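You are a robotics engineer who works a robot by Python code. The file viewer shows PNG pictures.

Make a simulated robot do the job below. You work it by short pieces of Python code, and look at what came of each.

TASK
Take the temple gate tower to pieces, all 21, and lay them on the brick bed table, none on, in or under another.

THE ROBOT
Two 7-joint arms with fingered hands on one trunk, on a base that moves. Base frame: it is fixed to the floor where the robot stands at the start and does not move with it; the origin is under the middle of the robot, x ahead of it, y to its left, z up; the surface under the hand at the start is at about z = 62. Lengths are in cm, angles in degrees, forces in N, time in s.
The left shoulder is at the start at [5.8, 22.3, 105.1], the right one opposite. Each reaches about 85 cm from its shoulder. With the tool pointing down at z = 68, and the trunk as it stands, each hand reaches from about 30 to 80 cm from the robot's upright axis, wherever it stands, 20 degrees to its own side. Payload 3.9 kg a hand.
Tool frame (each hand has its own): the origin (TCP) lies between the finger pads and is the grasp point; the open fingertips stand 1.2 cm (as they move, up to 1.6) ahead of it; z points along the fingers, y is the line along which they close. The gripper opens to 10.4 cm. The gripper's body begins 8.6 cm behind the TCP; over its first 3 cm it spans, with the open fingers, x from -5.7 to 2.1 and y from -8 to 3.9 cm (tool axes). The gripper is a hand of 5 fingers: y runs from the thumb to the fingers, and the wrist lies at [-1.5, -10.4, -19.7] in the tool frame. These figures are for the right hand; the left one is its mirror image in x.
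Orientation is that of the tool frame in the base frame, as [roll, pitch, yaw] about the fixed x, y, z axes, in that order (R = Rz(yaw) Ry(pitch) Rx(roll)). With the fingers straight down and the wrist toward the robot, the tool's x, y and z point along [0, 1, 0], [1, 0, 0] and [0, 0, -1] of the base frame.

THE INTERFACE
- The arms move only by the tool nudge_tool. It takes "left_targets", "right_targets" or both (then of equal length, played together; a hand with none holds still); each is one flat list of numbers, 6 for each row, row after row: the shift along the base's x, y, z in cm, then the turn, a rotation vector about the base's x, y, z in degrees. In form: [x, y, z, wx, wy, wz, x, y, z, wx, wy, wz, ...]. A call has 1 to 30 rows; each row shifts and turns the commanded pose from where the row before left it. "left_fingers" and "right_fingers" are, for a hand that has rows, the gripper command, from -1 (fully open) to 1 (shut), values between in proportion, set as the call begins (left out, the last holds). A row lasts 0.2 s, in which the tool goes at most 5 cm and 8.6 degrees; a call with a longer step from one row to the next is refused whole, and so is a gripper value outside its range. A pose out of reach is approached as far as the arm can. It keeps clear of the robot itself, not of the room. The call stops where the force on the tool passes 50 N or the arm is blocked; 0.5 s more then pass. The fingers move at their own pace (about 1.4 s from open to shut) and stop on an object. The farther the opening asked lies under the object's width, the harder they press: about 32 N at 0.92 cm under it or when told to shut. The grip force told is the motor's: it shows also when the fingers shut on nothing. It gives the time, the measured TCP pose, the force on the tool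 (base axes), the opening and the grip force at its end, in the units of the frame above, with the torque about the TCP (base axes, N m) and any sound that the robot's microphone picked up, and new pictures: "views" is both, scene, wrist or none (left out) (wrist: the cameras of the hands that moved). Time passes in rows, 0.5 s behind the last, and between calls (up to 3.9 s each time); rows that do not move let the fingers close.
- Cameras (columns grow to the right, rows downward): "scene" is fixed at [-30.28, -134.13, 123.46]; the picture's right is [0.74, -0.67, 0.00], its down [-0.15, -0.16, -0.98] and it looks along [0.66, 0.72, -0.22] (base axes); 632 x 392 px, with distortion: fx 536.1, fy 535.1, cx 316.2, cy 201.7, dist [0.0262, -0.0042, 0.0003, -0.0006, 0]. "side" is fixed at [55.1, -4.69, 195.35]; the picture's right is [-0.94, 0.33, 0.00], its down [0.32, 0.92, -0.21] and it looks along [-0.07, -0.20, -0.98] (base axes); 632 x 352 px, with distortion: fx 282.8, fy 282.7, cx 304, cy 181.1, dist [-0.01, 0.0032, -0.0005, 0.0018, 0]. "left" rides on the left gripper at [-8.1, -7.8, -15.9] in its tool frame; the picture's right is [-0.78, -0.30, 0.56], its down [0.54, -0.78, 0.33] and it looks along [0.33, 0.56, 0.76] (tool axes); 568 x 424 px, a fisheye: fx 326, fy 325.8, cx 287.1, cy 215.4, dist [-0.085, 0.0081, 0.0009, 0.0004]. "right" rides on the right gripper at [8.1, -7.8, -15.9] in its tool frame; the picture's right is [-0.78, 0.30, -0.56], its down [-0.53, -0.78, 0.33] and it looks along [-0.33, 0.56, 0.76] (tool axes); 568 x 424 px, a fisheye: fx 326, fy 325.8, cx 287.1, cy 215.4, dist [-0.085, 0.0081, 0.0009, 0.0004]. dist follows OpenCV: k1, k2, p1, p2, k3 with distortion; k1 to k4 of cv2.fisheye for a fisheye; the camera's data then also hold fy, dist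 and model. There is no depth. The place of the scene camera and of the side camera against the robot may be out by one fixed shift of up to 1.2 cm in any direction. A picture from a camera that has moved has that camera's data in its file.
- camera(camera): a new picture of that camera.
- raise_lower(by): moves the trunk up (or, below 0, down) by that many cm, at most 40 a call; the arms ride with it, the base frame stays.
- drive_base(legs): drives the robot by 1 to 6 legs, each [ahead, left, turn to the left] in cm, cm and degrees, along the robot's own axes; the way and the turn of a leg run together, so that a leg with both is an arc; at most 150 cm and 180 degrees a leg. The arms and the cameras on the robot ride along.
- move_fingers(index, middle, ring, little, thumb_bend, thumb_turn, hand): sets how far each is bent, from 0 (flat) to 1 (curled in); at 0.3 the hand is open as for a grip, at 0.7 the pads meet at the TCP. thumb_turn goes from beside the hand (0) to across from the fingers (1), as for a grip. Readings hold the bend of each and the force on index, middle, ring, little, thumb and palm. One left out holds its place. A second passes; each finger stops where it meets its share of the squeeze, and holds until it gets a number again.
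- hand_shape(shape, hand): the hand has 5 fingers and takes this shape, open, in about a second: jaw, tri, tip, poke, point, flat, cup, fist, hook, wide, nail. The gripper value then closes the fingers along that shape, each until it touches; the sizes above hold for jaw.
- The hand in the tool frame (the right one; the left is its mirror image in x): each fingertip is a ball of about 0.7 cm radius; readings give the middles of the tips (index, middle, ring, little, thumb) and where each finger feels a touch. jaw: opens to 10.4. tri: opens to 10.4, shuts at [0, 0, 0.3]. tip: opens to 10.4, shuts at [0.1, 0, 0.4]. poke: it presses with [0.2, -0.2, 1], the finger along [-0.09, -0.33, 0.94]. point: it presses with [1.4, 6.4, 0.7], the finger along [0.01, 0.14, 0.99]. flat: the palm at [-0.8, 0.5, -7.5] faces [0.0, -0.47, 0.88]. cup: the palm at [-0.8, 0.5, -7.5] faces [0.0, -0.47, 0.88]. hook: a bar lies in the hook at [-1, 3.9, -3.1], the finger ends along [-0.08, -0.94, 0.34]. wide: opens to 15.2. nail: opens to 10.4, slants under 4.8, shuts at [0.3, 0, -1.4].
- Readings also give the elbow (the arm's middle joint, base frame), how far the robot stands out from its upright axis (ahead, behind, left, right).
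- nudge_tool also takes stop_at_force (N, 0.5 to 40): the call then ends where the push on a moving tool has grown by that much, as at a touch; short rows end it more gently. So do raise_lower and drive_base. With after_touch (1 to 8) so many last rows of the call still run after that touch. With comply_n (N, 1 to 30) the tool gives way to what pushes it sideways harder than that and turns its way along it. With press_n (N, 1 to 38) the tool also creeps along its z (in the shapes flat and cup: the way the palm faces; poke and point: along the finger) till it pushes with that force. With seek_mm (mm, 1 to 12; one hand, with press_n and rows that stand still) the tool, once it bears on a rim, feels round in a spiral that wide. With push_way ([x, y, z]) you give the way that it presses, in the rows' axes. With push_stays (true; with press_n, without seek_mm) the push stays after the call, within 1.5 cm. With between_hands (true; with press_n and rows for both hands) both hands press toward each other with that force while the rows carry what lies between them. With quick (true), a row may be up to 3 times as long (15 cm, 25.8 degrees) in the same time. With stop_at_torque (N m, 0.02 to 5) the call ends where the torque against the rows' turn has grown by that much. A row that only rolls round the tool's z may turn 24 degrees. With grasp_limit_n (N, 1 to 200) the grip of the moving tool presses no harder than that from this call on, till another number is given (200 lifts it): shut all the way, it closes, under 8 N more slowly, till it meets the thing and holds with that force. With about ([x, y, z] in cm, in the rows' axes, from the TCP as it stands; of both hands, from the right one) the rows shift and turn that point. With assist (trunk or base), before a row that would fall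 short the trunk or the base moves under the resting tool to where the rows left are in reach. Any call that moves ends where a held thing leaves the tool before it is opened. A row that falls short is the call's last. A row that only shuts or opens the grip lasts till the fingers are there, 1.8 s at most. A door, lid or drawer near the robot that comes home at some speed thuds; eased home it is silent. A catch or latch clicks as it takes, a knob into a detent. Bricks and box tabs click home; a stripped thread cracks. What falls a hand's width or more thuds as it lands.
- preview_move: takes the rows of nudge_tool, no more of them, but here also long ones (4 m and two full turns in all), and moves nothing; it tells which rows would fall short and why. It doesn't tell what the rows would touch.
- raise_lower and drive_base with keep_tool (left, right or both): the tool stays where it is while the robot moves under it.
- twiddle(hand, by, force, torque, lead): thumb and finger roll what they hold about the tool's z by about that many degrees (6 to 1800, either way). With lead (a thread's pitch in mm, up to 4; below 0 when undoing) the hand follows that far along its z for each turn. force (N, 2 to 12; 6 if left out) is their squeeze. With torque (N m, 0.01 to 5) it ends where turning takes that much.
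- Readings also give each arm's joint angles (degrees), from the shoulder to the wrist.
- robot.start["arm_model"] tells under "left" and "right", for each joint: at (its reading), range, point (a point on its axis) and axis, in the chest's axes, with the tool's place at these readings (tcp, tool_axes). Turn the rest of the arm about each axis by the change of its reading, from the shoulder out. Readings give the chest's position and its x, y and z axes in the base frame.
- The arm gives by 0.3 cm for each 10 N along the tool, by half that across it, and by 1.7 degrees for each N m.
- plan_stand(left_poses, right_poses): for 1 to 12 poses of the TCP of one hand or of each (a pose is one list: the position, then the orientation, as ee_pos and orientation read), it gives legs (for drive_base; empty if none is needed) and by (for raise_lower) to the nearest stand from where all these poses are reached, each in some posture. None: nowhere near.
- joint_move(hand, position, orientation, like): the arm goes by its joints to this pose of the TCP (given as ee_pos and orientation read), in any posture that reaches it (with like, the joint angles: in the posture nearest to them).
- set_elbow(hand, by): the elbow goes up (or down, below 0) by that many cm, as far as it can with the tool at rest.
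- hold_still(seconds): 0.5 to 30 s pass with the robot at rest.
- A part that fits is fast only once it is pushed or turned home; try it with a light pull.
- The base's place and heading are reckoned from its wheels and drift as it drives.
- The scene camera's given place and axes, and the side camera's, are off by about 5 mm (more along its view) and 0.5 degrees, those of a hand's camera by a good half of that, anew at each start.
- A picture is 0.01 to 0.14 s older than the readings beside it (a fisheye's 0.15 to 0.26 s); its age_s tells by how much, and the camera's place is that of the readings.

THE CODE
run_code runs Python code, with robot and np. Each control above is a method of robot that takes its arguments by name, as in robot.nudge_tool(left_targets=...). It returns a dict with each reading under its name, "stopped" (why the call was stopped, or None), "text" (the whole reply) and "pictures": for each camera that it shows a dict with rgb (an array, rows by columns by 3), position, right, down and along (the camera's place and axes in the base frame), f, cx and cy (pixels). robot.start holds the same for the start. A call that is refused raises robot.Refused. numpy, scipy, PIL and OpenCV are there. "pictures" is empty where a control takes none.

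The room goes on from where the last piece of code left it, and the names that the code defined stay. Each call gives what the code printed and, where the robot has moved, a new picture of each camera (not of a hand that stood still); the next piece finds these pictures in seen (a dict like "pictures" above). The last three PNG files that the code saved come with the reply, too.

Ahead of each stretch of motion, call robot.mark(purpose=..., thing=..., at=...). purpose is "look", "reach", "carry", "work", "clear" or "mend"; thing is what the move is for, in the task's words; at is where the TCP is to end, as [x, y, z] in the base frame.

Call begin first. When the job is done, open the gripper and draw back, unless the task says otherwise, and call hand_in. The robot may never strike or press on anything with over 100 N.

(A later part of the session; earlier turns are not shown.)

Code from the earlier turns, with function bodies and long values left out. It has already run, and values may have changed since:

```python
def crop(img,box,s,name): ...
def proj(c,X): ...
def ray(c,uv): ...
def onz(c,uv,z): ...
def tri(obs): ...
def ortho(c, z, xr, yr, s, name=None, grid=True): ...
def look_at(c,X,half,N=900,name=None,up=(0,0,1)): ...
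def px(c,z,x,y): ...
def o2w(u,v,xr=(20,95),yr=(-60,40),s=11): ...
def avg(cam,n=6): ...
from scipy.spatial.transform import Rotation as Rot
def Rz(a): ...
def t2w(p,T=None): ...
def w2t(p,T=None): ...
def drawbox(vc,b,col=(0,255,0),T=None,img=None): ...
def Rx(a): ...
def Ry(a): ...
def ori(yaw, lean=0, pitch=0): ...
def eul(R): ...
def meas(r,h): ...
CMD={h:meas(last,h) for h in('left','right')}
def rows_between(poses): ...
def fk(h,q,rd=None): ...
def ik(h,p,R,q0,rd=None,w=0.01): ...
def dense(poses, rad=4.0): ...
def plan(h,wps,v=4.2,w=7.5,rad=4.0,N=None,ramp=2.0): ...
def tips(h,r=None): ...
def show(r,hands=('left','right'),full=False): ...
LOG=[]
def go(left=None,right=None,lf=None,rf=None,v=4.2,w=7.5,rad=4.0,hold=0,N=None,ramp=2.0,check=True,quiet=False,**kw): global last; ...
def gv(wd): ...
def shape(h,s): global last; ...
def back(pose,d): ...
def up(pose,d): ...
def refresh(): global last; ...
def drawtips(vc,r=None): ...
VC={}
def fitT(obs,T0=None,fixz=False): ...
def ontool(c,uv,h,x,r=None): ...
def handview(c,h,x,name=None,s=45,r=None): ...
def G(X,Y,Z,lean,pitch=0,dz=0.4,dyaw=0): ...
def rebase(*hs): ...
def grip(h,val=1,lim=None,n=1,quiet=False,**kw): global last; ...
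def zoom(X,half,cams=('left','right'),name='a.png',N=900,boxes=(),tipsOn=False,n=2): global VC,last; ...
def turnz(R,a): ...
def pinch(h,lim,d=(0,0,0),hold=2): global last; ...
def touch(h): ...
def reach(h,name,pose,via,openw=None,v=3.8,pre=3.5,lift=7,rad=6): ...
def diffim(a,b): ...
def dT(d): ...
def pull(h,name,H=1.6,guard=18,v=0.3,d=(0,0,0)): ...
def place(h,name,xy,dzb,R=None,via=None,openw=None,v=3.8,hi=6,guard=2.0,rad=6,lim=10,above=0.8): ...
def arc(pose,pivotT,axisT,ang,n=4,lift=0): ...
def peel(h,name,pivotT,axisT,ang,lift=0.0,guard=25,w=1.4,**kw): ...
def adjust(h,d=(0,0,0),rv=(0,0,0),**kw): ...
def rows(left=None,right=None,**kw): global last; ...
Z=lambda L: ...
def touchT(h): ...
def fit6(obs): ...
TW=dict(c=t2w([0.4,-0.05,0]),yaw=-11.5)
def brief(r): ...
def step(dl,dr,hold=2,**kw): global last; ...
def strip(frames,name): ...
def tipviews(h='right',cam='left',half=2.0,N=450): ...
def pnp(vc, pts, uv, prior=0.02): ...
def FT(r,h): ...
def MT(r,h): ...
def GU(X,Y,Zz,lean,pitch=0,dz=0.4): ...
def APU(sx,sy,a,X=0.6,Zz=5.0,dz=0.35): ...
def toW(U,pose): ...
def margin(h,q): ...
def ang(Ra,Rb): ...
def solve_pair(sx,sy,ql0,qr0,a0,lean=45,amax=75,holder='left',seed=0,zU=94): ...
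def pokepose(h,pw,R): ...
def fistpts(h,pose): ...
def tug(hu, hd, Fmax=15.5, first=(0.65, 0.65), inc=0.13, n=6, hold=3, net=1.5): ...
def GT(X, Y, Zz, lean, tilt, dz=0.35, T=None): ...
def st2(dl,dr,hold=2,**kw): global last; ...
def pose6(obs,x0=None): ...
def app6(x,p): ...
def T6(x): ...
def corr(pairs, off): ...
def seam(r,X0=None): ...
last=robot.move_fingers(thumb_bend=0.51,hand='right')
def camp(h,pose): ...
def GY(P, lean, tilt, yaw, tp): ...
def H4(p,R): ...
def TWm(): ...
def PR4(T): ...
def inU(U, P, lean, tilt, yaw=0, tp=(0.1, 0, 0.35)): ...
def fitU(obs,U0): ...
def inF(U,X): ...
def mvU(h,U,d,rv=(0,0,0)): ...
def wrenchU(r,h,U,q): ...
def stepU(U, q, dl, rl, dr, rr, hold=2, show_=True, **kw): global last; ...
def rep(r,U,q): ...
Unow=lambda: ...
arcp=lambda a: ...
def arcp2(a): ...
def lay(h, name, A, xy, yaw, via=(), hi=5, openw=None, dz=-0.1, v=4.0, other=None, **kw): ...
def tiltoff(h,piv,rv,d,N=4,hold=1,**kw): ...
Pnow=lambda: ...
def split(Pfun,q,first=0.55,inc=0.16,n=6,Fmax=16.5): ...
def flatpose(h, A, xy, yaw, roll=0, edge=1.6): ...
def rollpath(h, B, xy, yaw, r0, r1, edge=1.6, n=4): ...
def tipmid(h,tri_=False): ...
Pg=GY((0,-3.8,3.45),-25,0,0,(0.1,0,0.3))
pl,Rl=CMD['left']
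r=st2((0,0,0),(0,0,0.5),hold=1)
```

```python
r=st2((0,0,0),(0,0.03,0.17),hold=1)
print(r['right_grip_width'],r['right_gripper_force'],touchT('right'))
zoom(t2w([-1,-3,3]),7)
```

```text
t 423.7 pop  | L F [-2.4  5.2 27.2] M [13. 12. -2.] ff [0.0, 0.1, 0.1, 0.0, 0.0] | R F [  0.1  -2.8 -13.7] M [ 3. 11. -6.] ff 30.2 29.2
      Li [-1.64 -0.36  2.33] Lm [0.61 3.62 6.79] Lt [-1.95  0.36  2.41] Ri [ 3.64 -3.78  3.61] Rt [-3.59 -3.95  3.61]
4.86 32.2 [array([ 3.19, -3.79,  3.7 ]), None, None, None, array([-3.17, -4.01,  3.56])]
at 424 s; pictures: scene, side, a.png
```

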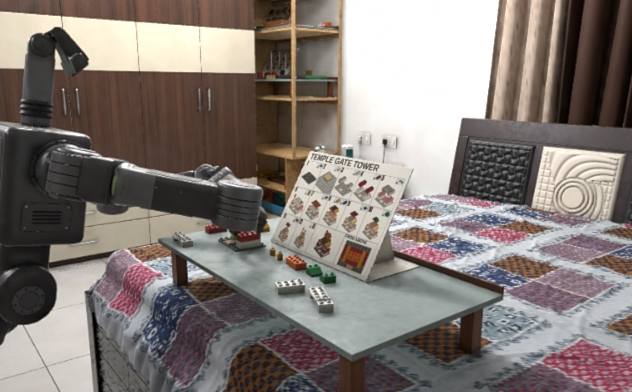

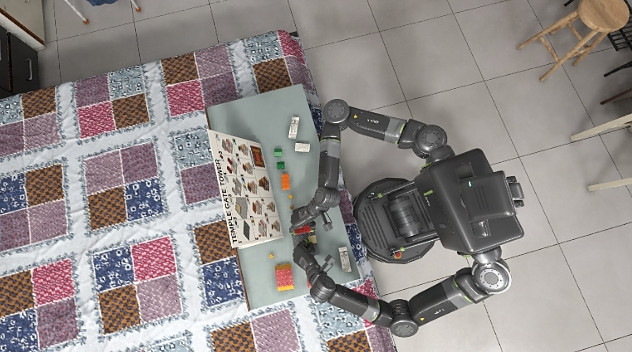

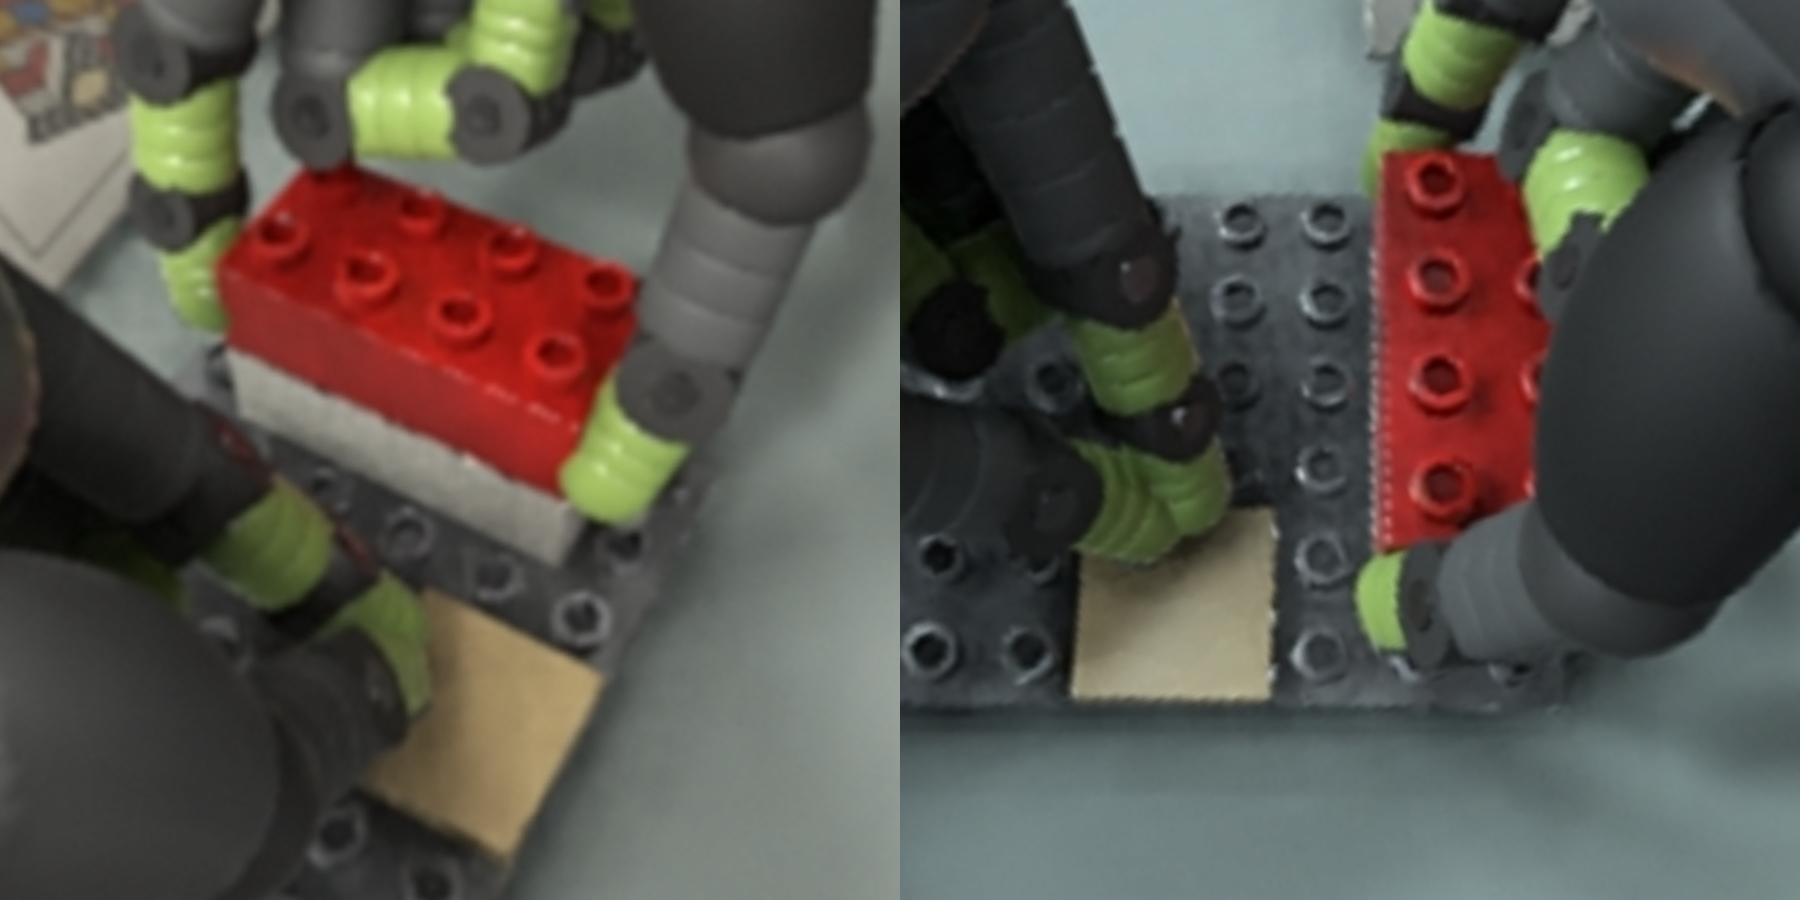

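```python
for k in range(3):
    r=st2((0,0,0),(0,-0.08,0.17),hold=1)
    if abs(FT(r,'right')[2])<6: break
print(r['right_grip_width'],r['right_gripper_force'],touchT('right'))
zoom(t2w([-1,-3,3]),7)
```

```text
t 425.2   | L F [-1.7  4.4 26.4] M [17. 10. -4.] ff [0.0, 0.0, 0.0, 0.0, 0.0] | R F [-0.8  0.1  0.5] M [-0.  2.  1.] ff 28.7 28.8
      Li [-1.79 -0.27  2.47] Lm [0.44 3.72 6.93] Lt [-2.01  0.45  2.44] Ri [ 3.47 -3.56  4.32] Rt [-3.57 -3.71  4.41]
4.81 31.7 [array([ 3.24, -3.67,  4.3 ]), None, None, None, array([-3.13, -3.68,  4.4 ])]
at 425 s; pictures: scene, right, side, a.png
```

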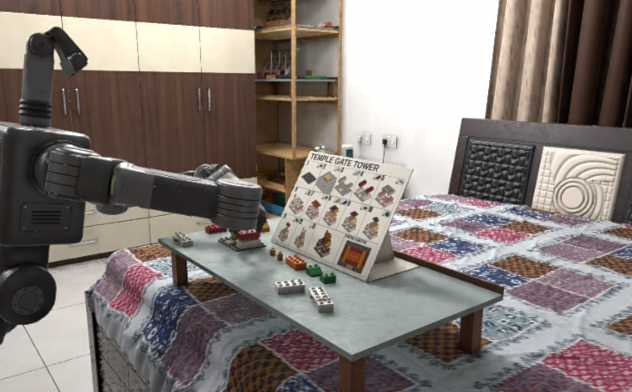

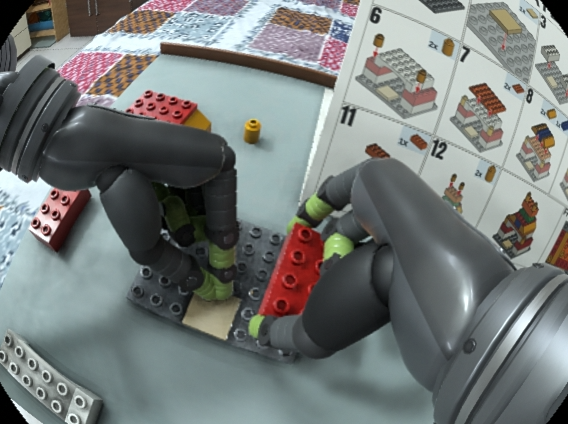

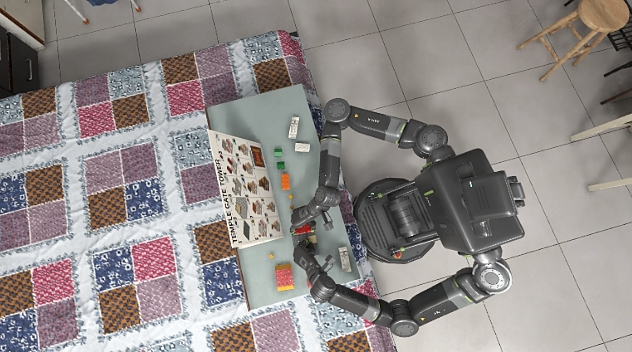

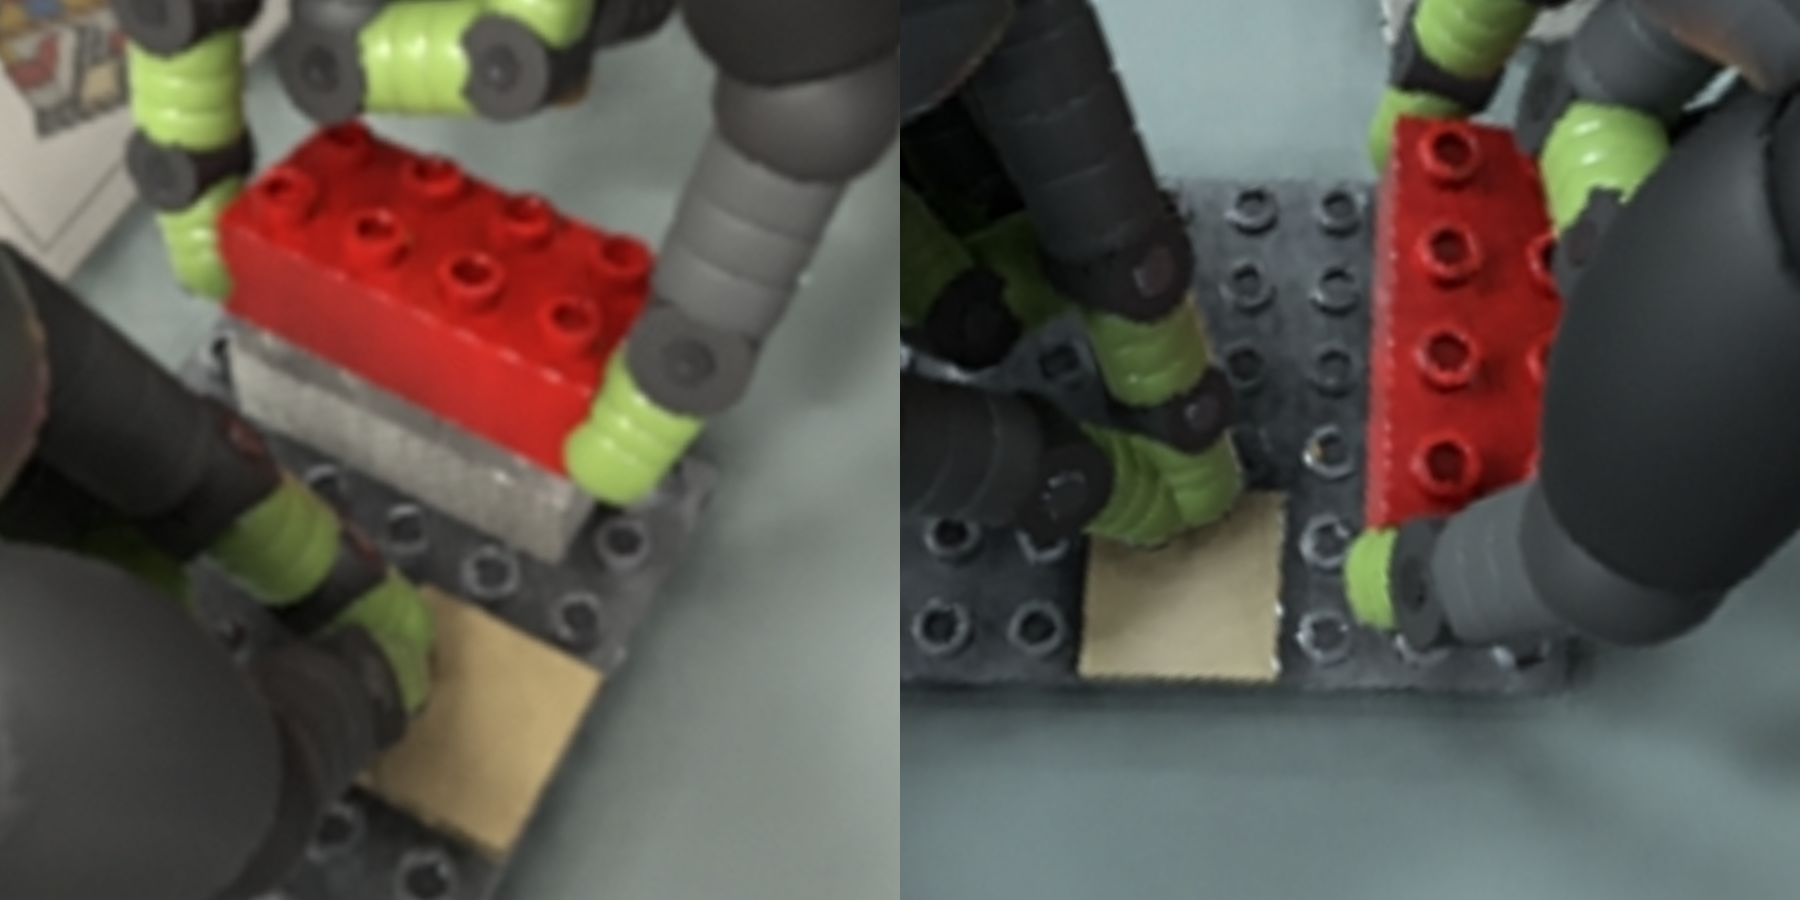

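```python
L,Rr_=VC['left'],VC['right']
obs=[(L,(3.2,1.6,1.92),(218,217)),(L,(3.2,1.6,0),(226,313))]+[(L,(x,.8,2.33),uv) for x,uv in zip((2.4,.8,-.8,-2.4),((281,191),(374,229),(470,271),(573,315)))]+[(L,(x,-.8,2.33),uv) for x,uv in zip((2.4,.8,-.8,-2.4),((343,137),(434,174),(528,213),(625,255)))]+[(Rr_,(x,.8,2.33),uv) for x,uv in zip((2.4,.8,-.8,-2.4),((555,150),(550,249),(548,353),(545,460)))]+[(Rr_,(3.2,1.6,1.92),(498,117))]
A=fitU(obs,TWm()@T6([0,-4.8,3.2,6,0,0]))
p,R=CMD['right']
P=flatpose('right',A,(43.6,-38.0),-22); print(P[0], np.degrees(Rot.from_matrix(P[1]@ori(-22,0,0).T).as_rotvec()))
print(inF(A,tips('right'))[[0,4]])
```

```text
d [ 0.24  0.02  0.01  2.6   1.   -0.47] rms 4.0
[ 43.77 -36.81  77.57] [14.72 -7.08  0.8 ]
[[ 3.2   1.39  0.97]
 [-3.84  1.2   0.96]]
at 425 s; pictures: none, as the robot has not moved
```

```python
p,R=CMD['right']
ok=lay('right','right red brick',A,(43.6,-38.0),-22,via=[(p+[0,0,2.2],R),(np.array([50,-22,84.]),P[1])],hi=5,openw=8.0,dz=-0.15)
print(ok); show(last,('right',))
zoom(np.array([43.6,-38,77]),7,cams=('right','scene'),n=3)
```

```text
right red brick F [-0.3, -1.1, 8.3] dz 0.13
True
R p [ 43.94 -36.96  77.69] T [ -6.66 -32.76   1.44] err [ 0.17 -0.15  0.17] [ 0.  -0.2  0.3] F [-0.3, 0.7, 0.0] M [0.05, -0.02, -0.01] w 7.91 g 0.0 ff [0.0, 0.0, 0.0, 0.1, 0.1, 0.0]
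at 433 s; pictures: scene, right, left, side, a.png
```

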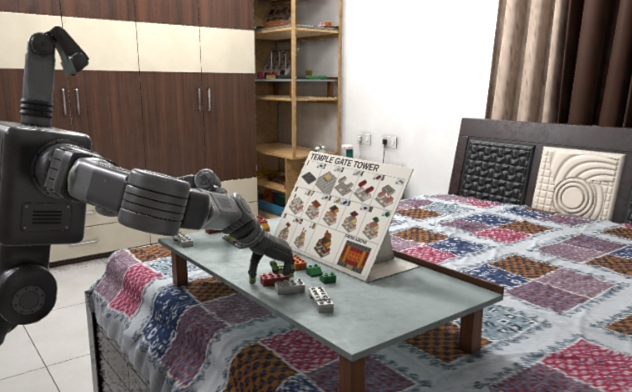

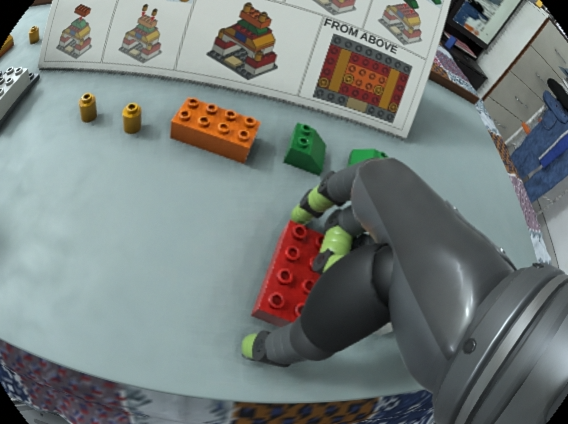

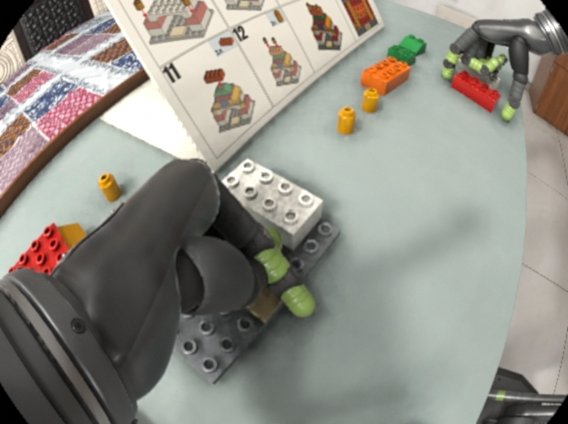

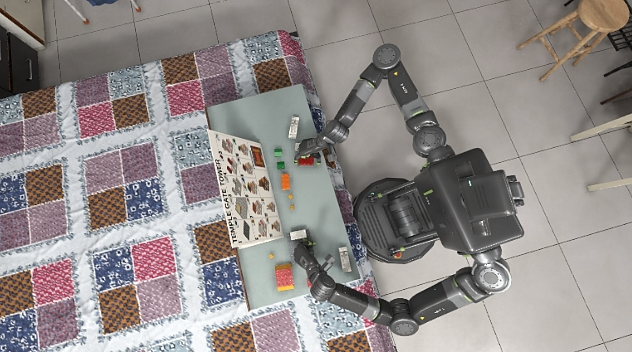

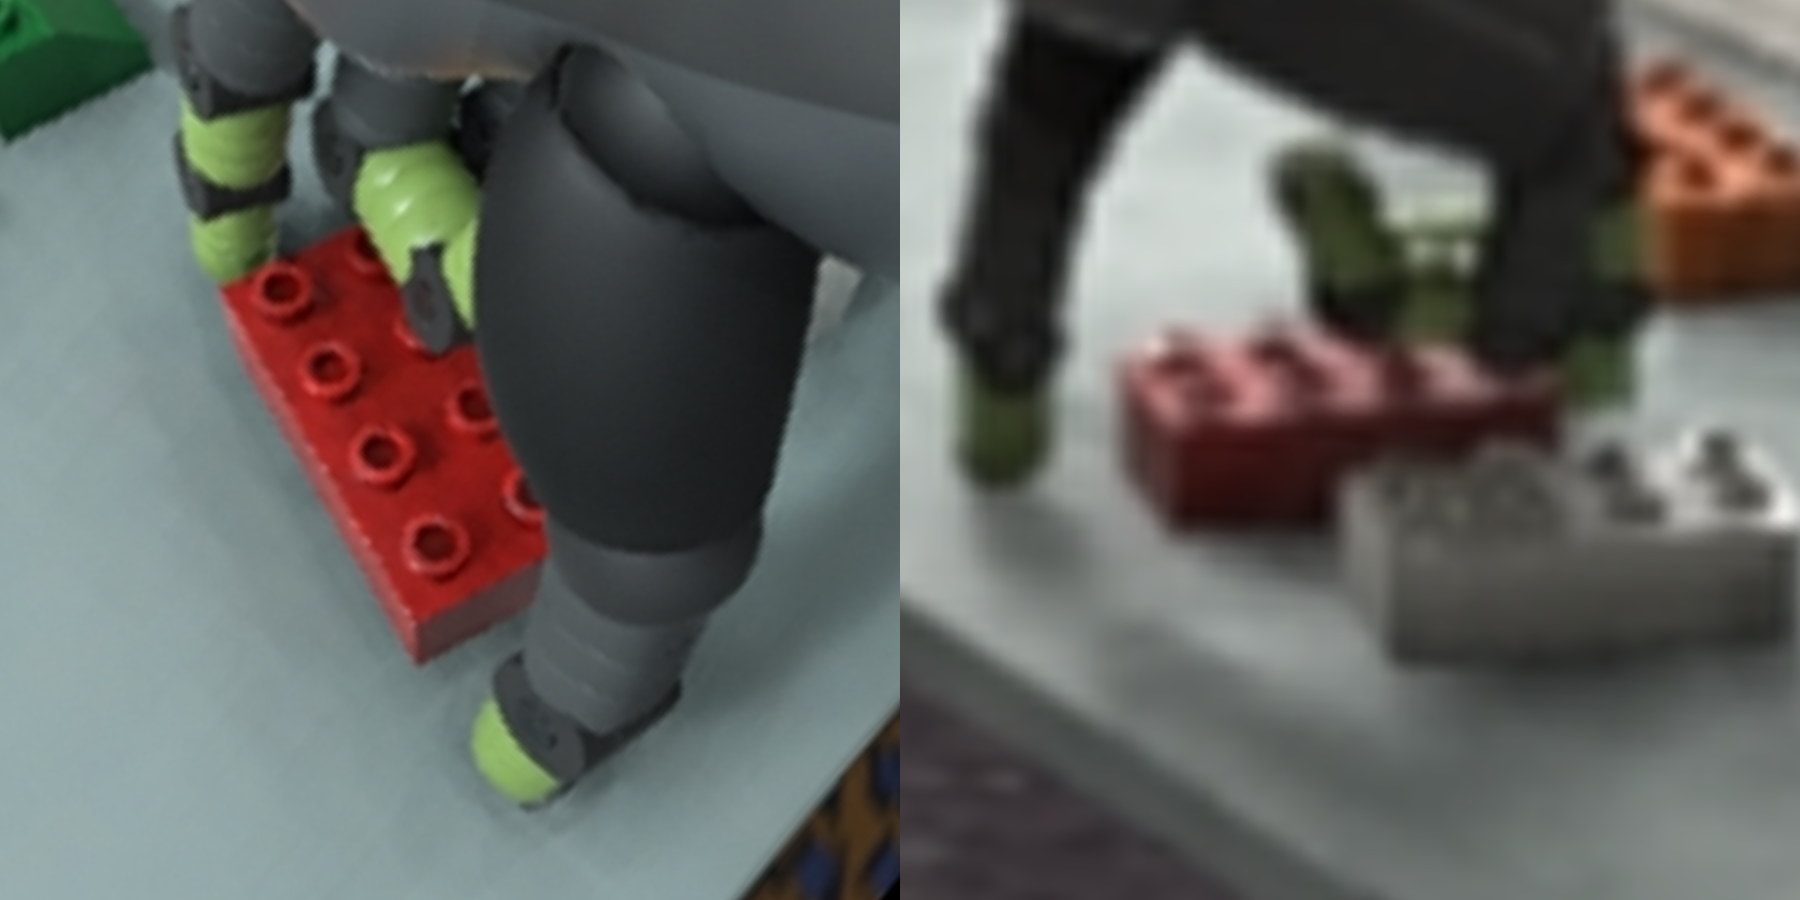

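```python
for r in LOG[-5:]:
    print(r['t'],r.get('heard',''),r['left_ee_pos'],r['left_orientation'],r['left_wrist_force'],r['left_fingertips'][0],r['left_fingertips'][4],r['left_finger forces'],r['left_gripper_force'])
print(CMD['left'][0]); print(w2t(tips('left')).round(2))
zoom(t2w([-1,0,1.5]),8,cams=('left','scene'),n=3)
```

```text
423.7 pop [54.4, -5.4, 78.79] [179.1, 35.2, 45.2] [-1.5, 5.5, 27.2] [-0.2, 0.24, 0.4] [0.09, -0.43, 0.09] [0.0, 0.1, 0.1, 0.0, 0.0, 0.0] 31.8
425.2  [54.26, -5.28, 78.93] [178.9, 35.1, 45.1] [-0.9, 4.6, 26.4] [-0.2, 0.24, 0.4] [0.19, -0.35, 0.15] [0.0, 0.0, 0.0, 0.0, 0.0, 0.0] 31.9
428.8  [54.11, -5.31, 78.69] [179.0, 35.0, 45.1] [-1.1, 2.6, 26.0] [-0.2, 0.24, 0.4] [0.25, -0.22, 0.13] [0.0, 0.1, 0.0, 0.1, 0.0, 0.0] 32.2
430.1  [54.13, -5.43, 77.78] [179.3, 35.0, 45.2] [0.0, -3.5, 10.0] [-0.65, -1.75, -0.47] [0.26, 1.68, -0.93] [0.0, 0.1, 0.0, 0.0, 0.1, 0.0] 31.8
433.1  [54.16, -5.25, 77.31] [179.9, 34.9, 45.6] [0.5, 0.3, 1.3] [-0.63, -2.13, -0.87] [-0.06, 2.18, -1.08] [0.0, 0.0, 0.1, 0.1, 1.4, 0.1] 32.1
[54.   -5.32 77.33]
[[-3.64  1.41  2.13]
 [ 0.46  3.76  5.51]
 [ 1.1   5.18  4.87]
 [ 1.71  6.3   4.69]
 [ 0.24 -0.57  1.98]]
at 433 s; pictures: a.png
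```

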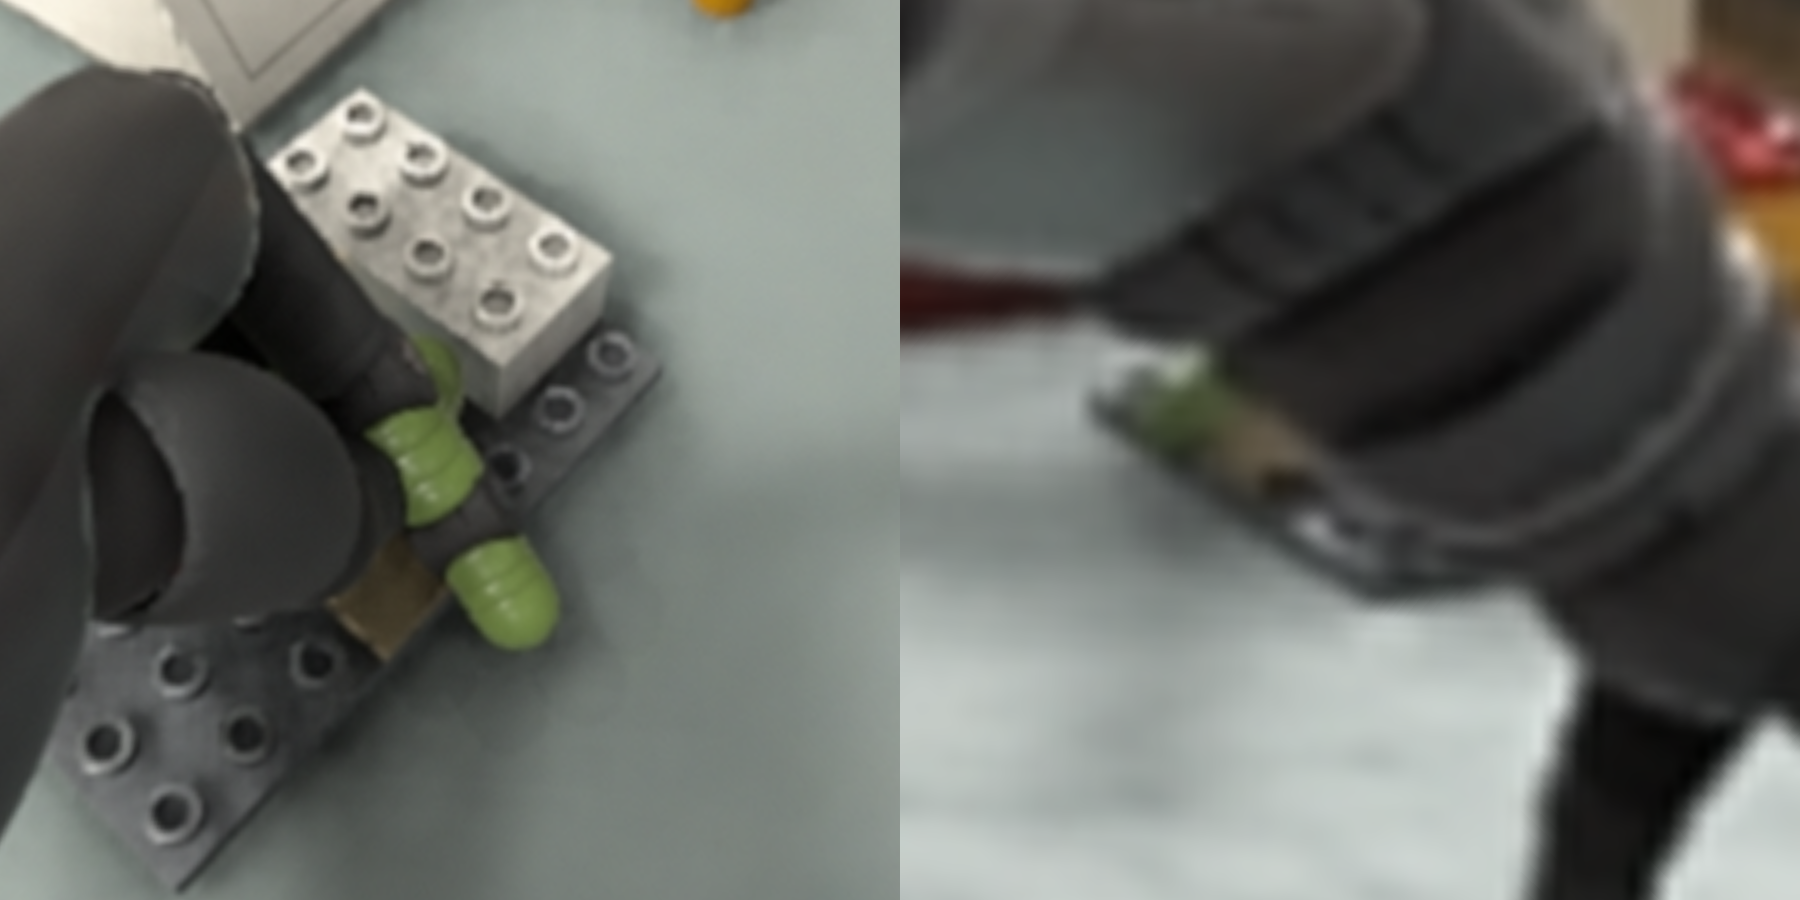

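```python
CMD['left']=meas(last,'left')
pl,Rl=CMD['left']; p,R=CMD['right']
Rf=ori(TW['yaw']-85,0,-12)
print(Rf.round(2))
Pf=(t2w([0.3,2.9,1.5])-Rf@np.array([1.0,10.5,-1.9]),Rf); print(Pf[0])
Pg=GY((0,-3.8,2.0),-20,0,0,(0.1,0,0.3)); pre=(Pg[0]-2.6*Pg[1][:,2],Pg[1])
Wl=[(pl+[0,0,6],Rl),up(Pf,8.5)]
n=plan('left',Wl,N='?'); pv=robot.preview_move(left_targets=rows_between(plan('left',Wl+[Pf])));print(n,pv['text'][:400])
q=ik('left',Pf[0],Pf[1],last['left_joint angles']); print(q)
```

```text
[[ 1.   -0.08  0.02]
 [-0.08 -0.97  0.21]
 [ 0.   -0.21 -0.98]]
[56.61  7.75 78.07]
13 every row is in reach
left fingertips at the last pose, as now bent (base frame): [[56.0, 9.7, 79.3], [57.2, 6.6, 83.9], [58.8, 6.6, 84.5], [60.0, 6.5, 85.0], [56.1, 5.4, 78.7]]
(array([ 77.83,  20.6 , -61.36,  69.7 ,  83.36, -85.68, -52.03]), np.float64(0.023020791506552552))
at 433 s; pictures: scene, side
```

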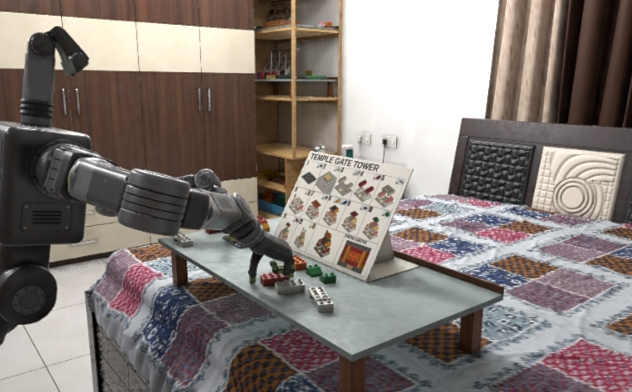

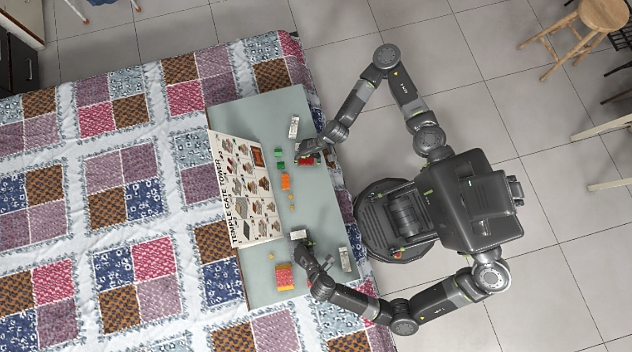

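```python
print([ (j['range']) for j in robot.start['arm_model']['left']['joints']] if 'joints' in robot.start['arm_model']['left'] else robot.start['arm_model']['left'].keys())
Rf=ori(TW['yaw']-85,0,-8)
Pf=(t2w([0.3,3.3,1.5])-Rf@np.array([1.0,10.5,-1.9]),Rf)
robot.mark(purpose='reach',thing='right white brick',at=Pg[0].tolist())
r=go(left=[(pl+[0,0,5.5],Rl),up(Pf,5.5)],right=[(p+[0,0,5.5],R),(np.array([52,-18,84.]),pre[1]),pre],rad=4,v=4)
shape('left','flat')
print(w2t(tips('left')).round(2))
zoom(t2w([0,-1,1.5]),10)
```

```text
dict_keys(['at', 'range', 'point', 'axis', 'slides', 'tcp', 'tool_axes'])
L p [56.67  8.3  82.73] T [-1.66 13.99  6.48] err [-0.01  0.16 -0.1 ] [-0.1  0.  -0. ] F [-0.4, 0.5, 0.2] M [0.02, 0.0, -0.04] w 0.0 g 31.9 ff [0.0, 0.0, 0.0, 0.0, 0.0, 0.0]
R p [ 55.3  -10.44  80.91] T [ 0.12 -4.72  4.66] err [ 0.14  0.15 -0.03] [-0.1 -0.3 -0. ] F [0.4, 0.1, -0.5] M [0.02, -0.01, 0.01] w 7.91 g 0.1 ff [0.1, 0.0, 0.0, 0.1, 0.0, 0.0]
left flat [[-0.48, -0.48, 0.12], [1.08, 9.93, -1.22], [3.24, 9.2, -1.96], [5.45, 6.47, -2.67], [0.46, 2.51, -0.85]] [0.72, 0.06, 0.05, 0.18, 0.32, 1.0] 9.58
[[-2.18 14.4   6.42]
 [ 0.29  4.09  6.31]
 [ 2.38  4.89  7.14]
 [ 4.36  7.68  8.22]
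 [-0.98 11.4   6.97]]
at 437 s; pictures: scene, right, left, side, a.png
```

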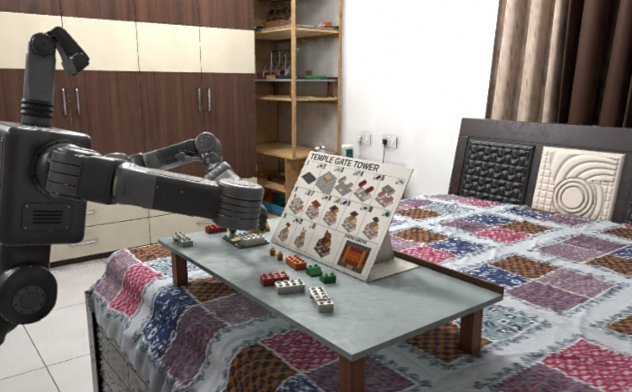

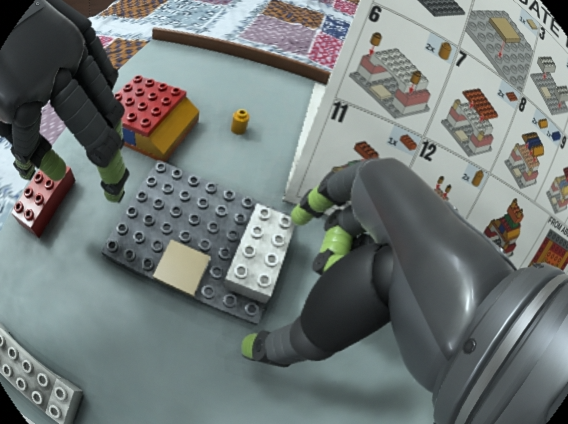

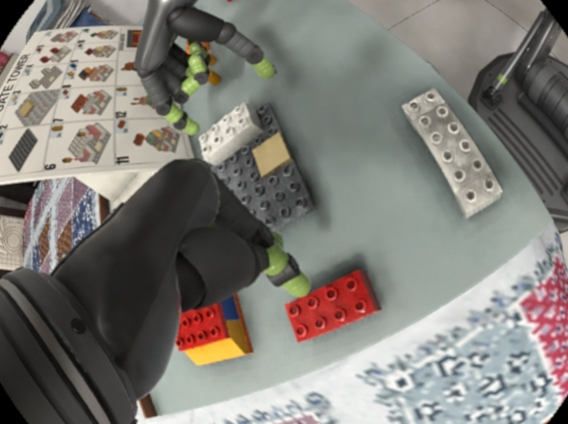

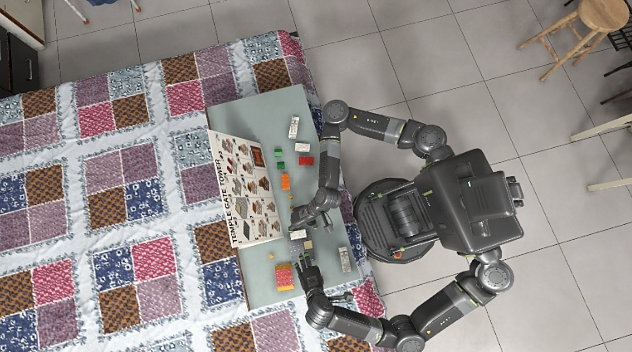

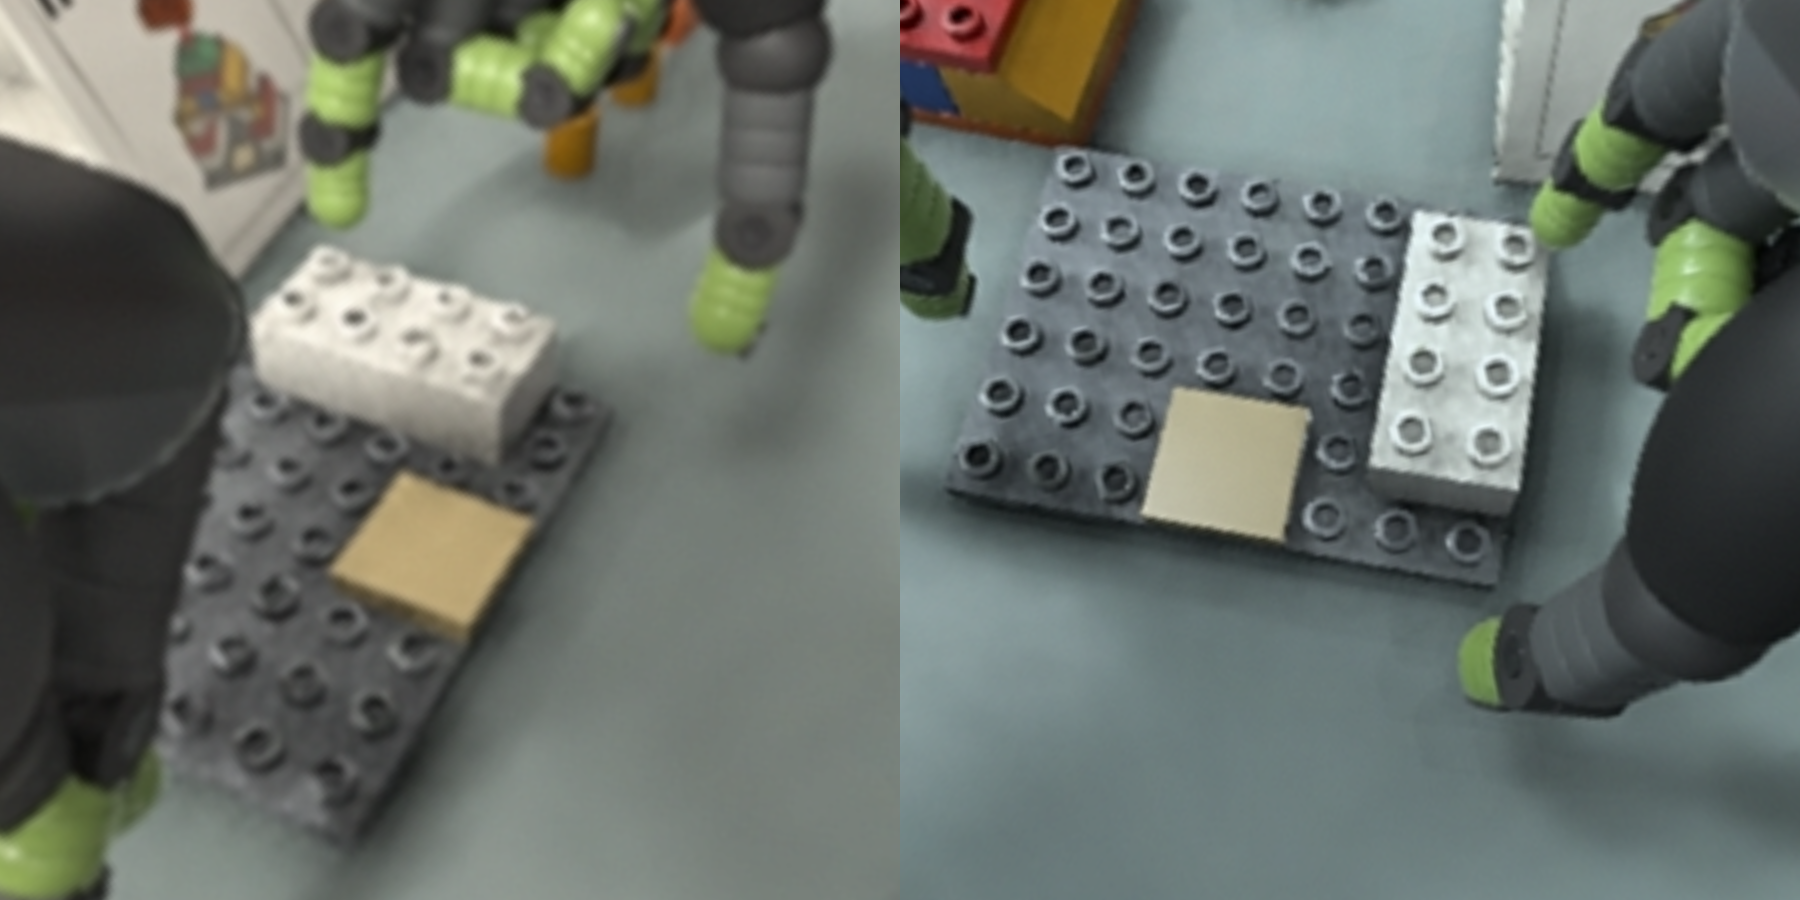

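```python
robot.mark(purpose='mend',thing='left hand (crossed fingers)',at=CMD['left'][0].tolist())
last=robot.move_fingers(hand='left',thumb_turn=1.0,thumb_bend=0.3,index=0.72)
print(last['left_fingertips'],last['left_bend'],last['left_finger forces'])
zoom(CMD['left'][0]+[0,-2,2],8)
```

```text
[[-0.56, 0.27, 0.23], [1.08, 10.43, -1.85], [3.15, 9.79, -2.36], [5.36, 7.32, -3.37], [-0.32, -3.19, 0.76]] [0.71, 0.02, 0.0, 0.06, 0.34, 0.97] [0.0, 0.1, 0.1, 0.0, 0.1, 0.0]
at 439 s; pictures: scene, left, side, a.png
```

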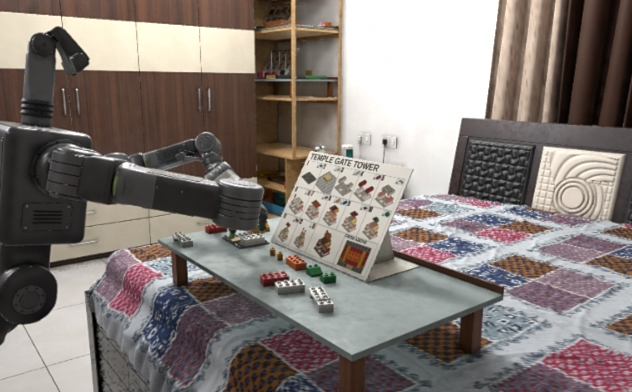

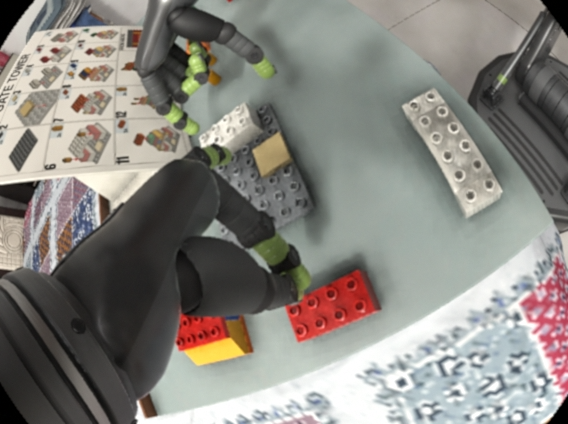

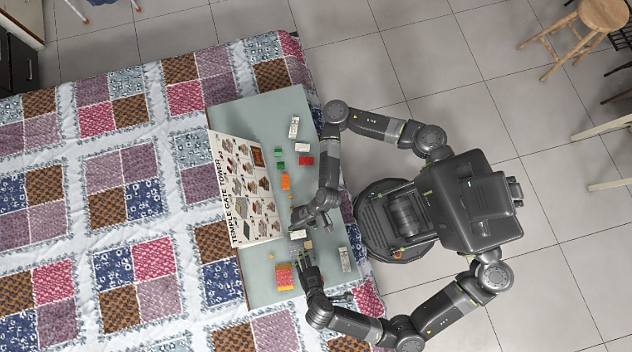

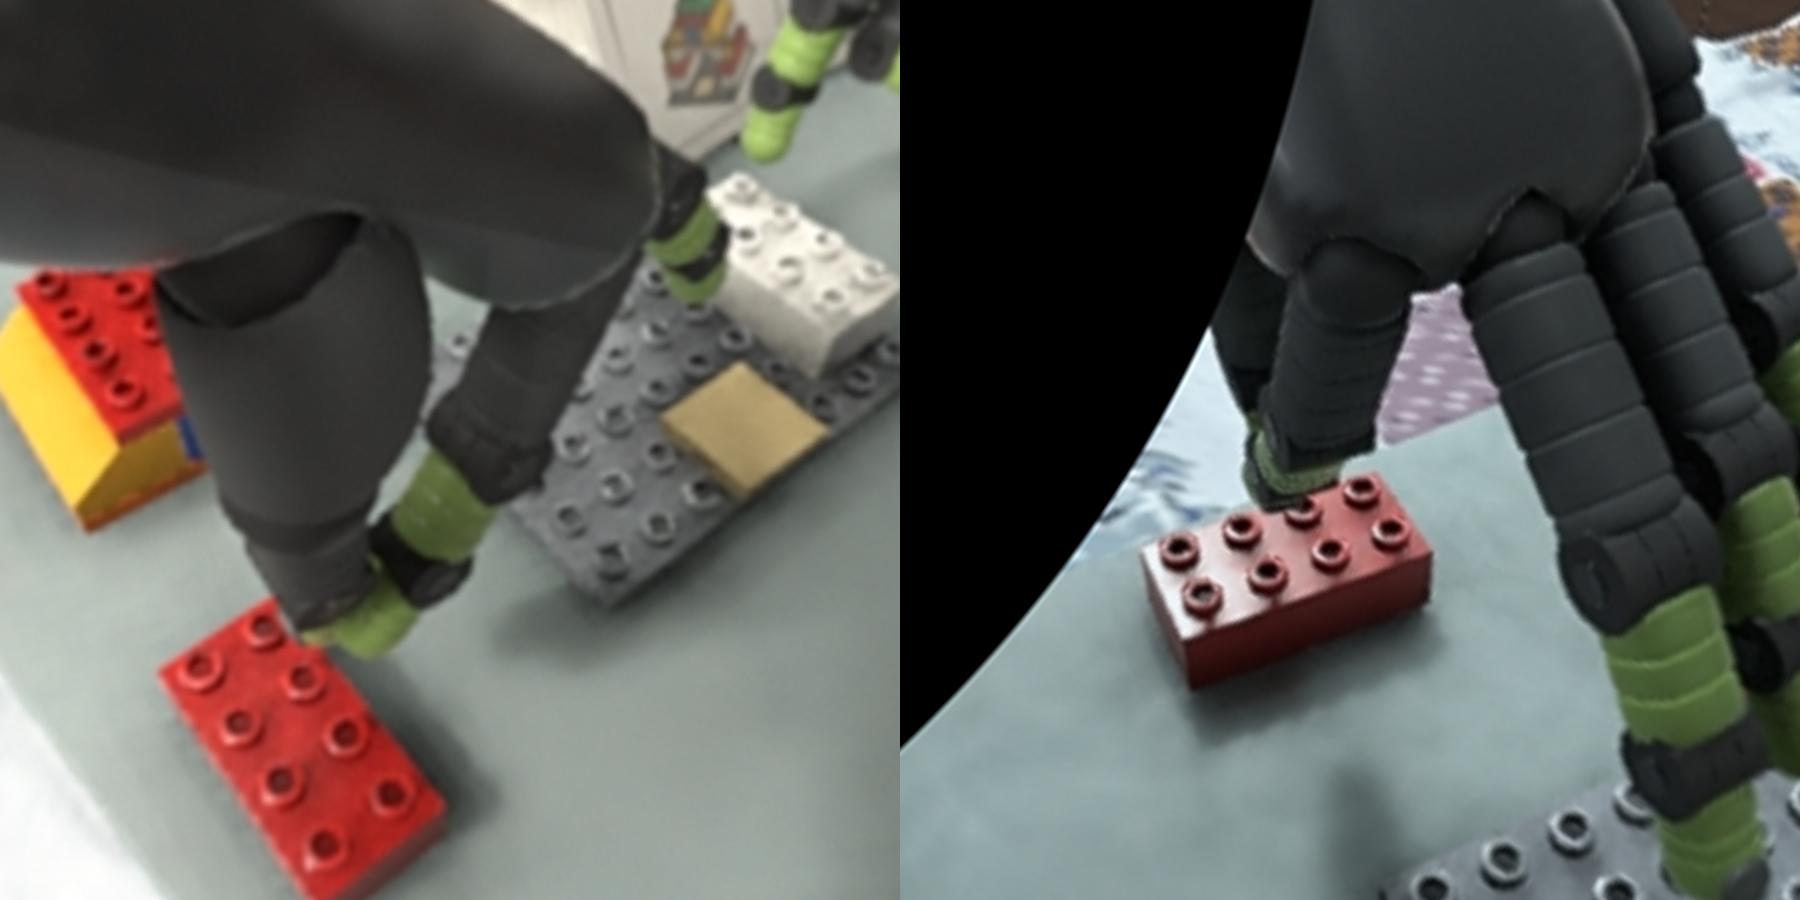

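```python
shape('left','flat')
print(w2t(tips('left')).round(2)); print(robot.start['arm_model']['left']['range'], last['left_joint angles'])
zoom(t2w([0,-1,1.5]),8.5,n=3)
```

```text
left flat [[-1.12, 9.53, -2.41], [1.1, 10.59, -1.94], [3.15, 9.79, -2.36], [5.56, 7.61, -3.67], [-4.42, 5.49, -4.65]] [0.01, 0.0, 0.0, 0.0, 0.33, 0.05] 9.59
[[-1.92  4.14  7.56]
 [ 0.38  3.35  6.94]
 [ 2.36  4.26  7.47]
 [ 4.59  6.44  9.06]
 [-5.52  7.53 10.34]]
[[-66.0, 170.0], [-23.0, 147.0], [-147.0, 147.0], [2.0, 144.0], [-164.0, 164.0], [-115.0, 115.0], [-172.0, 172.0]] [79.4, 22.3, -56.0, 72.5, 86.4, -89.5, -50.6]
at 440 s; pictures: scene, left, side, a.png
```

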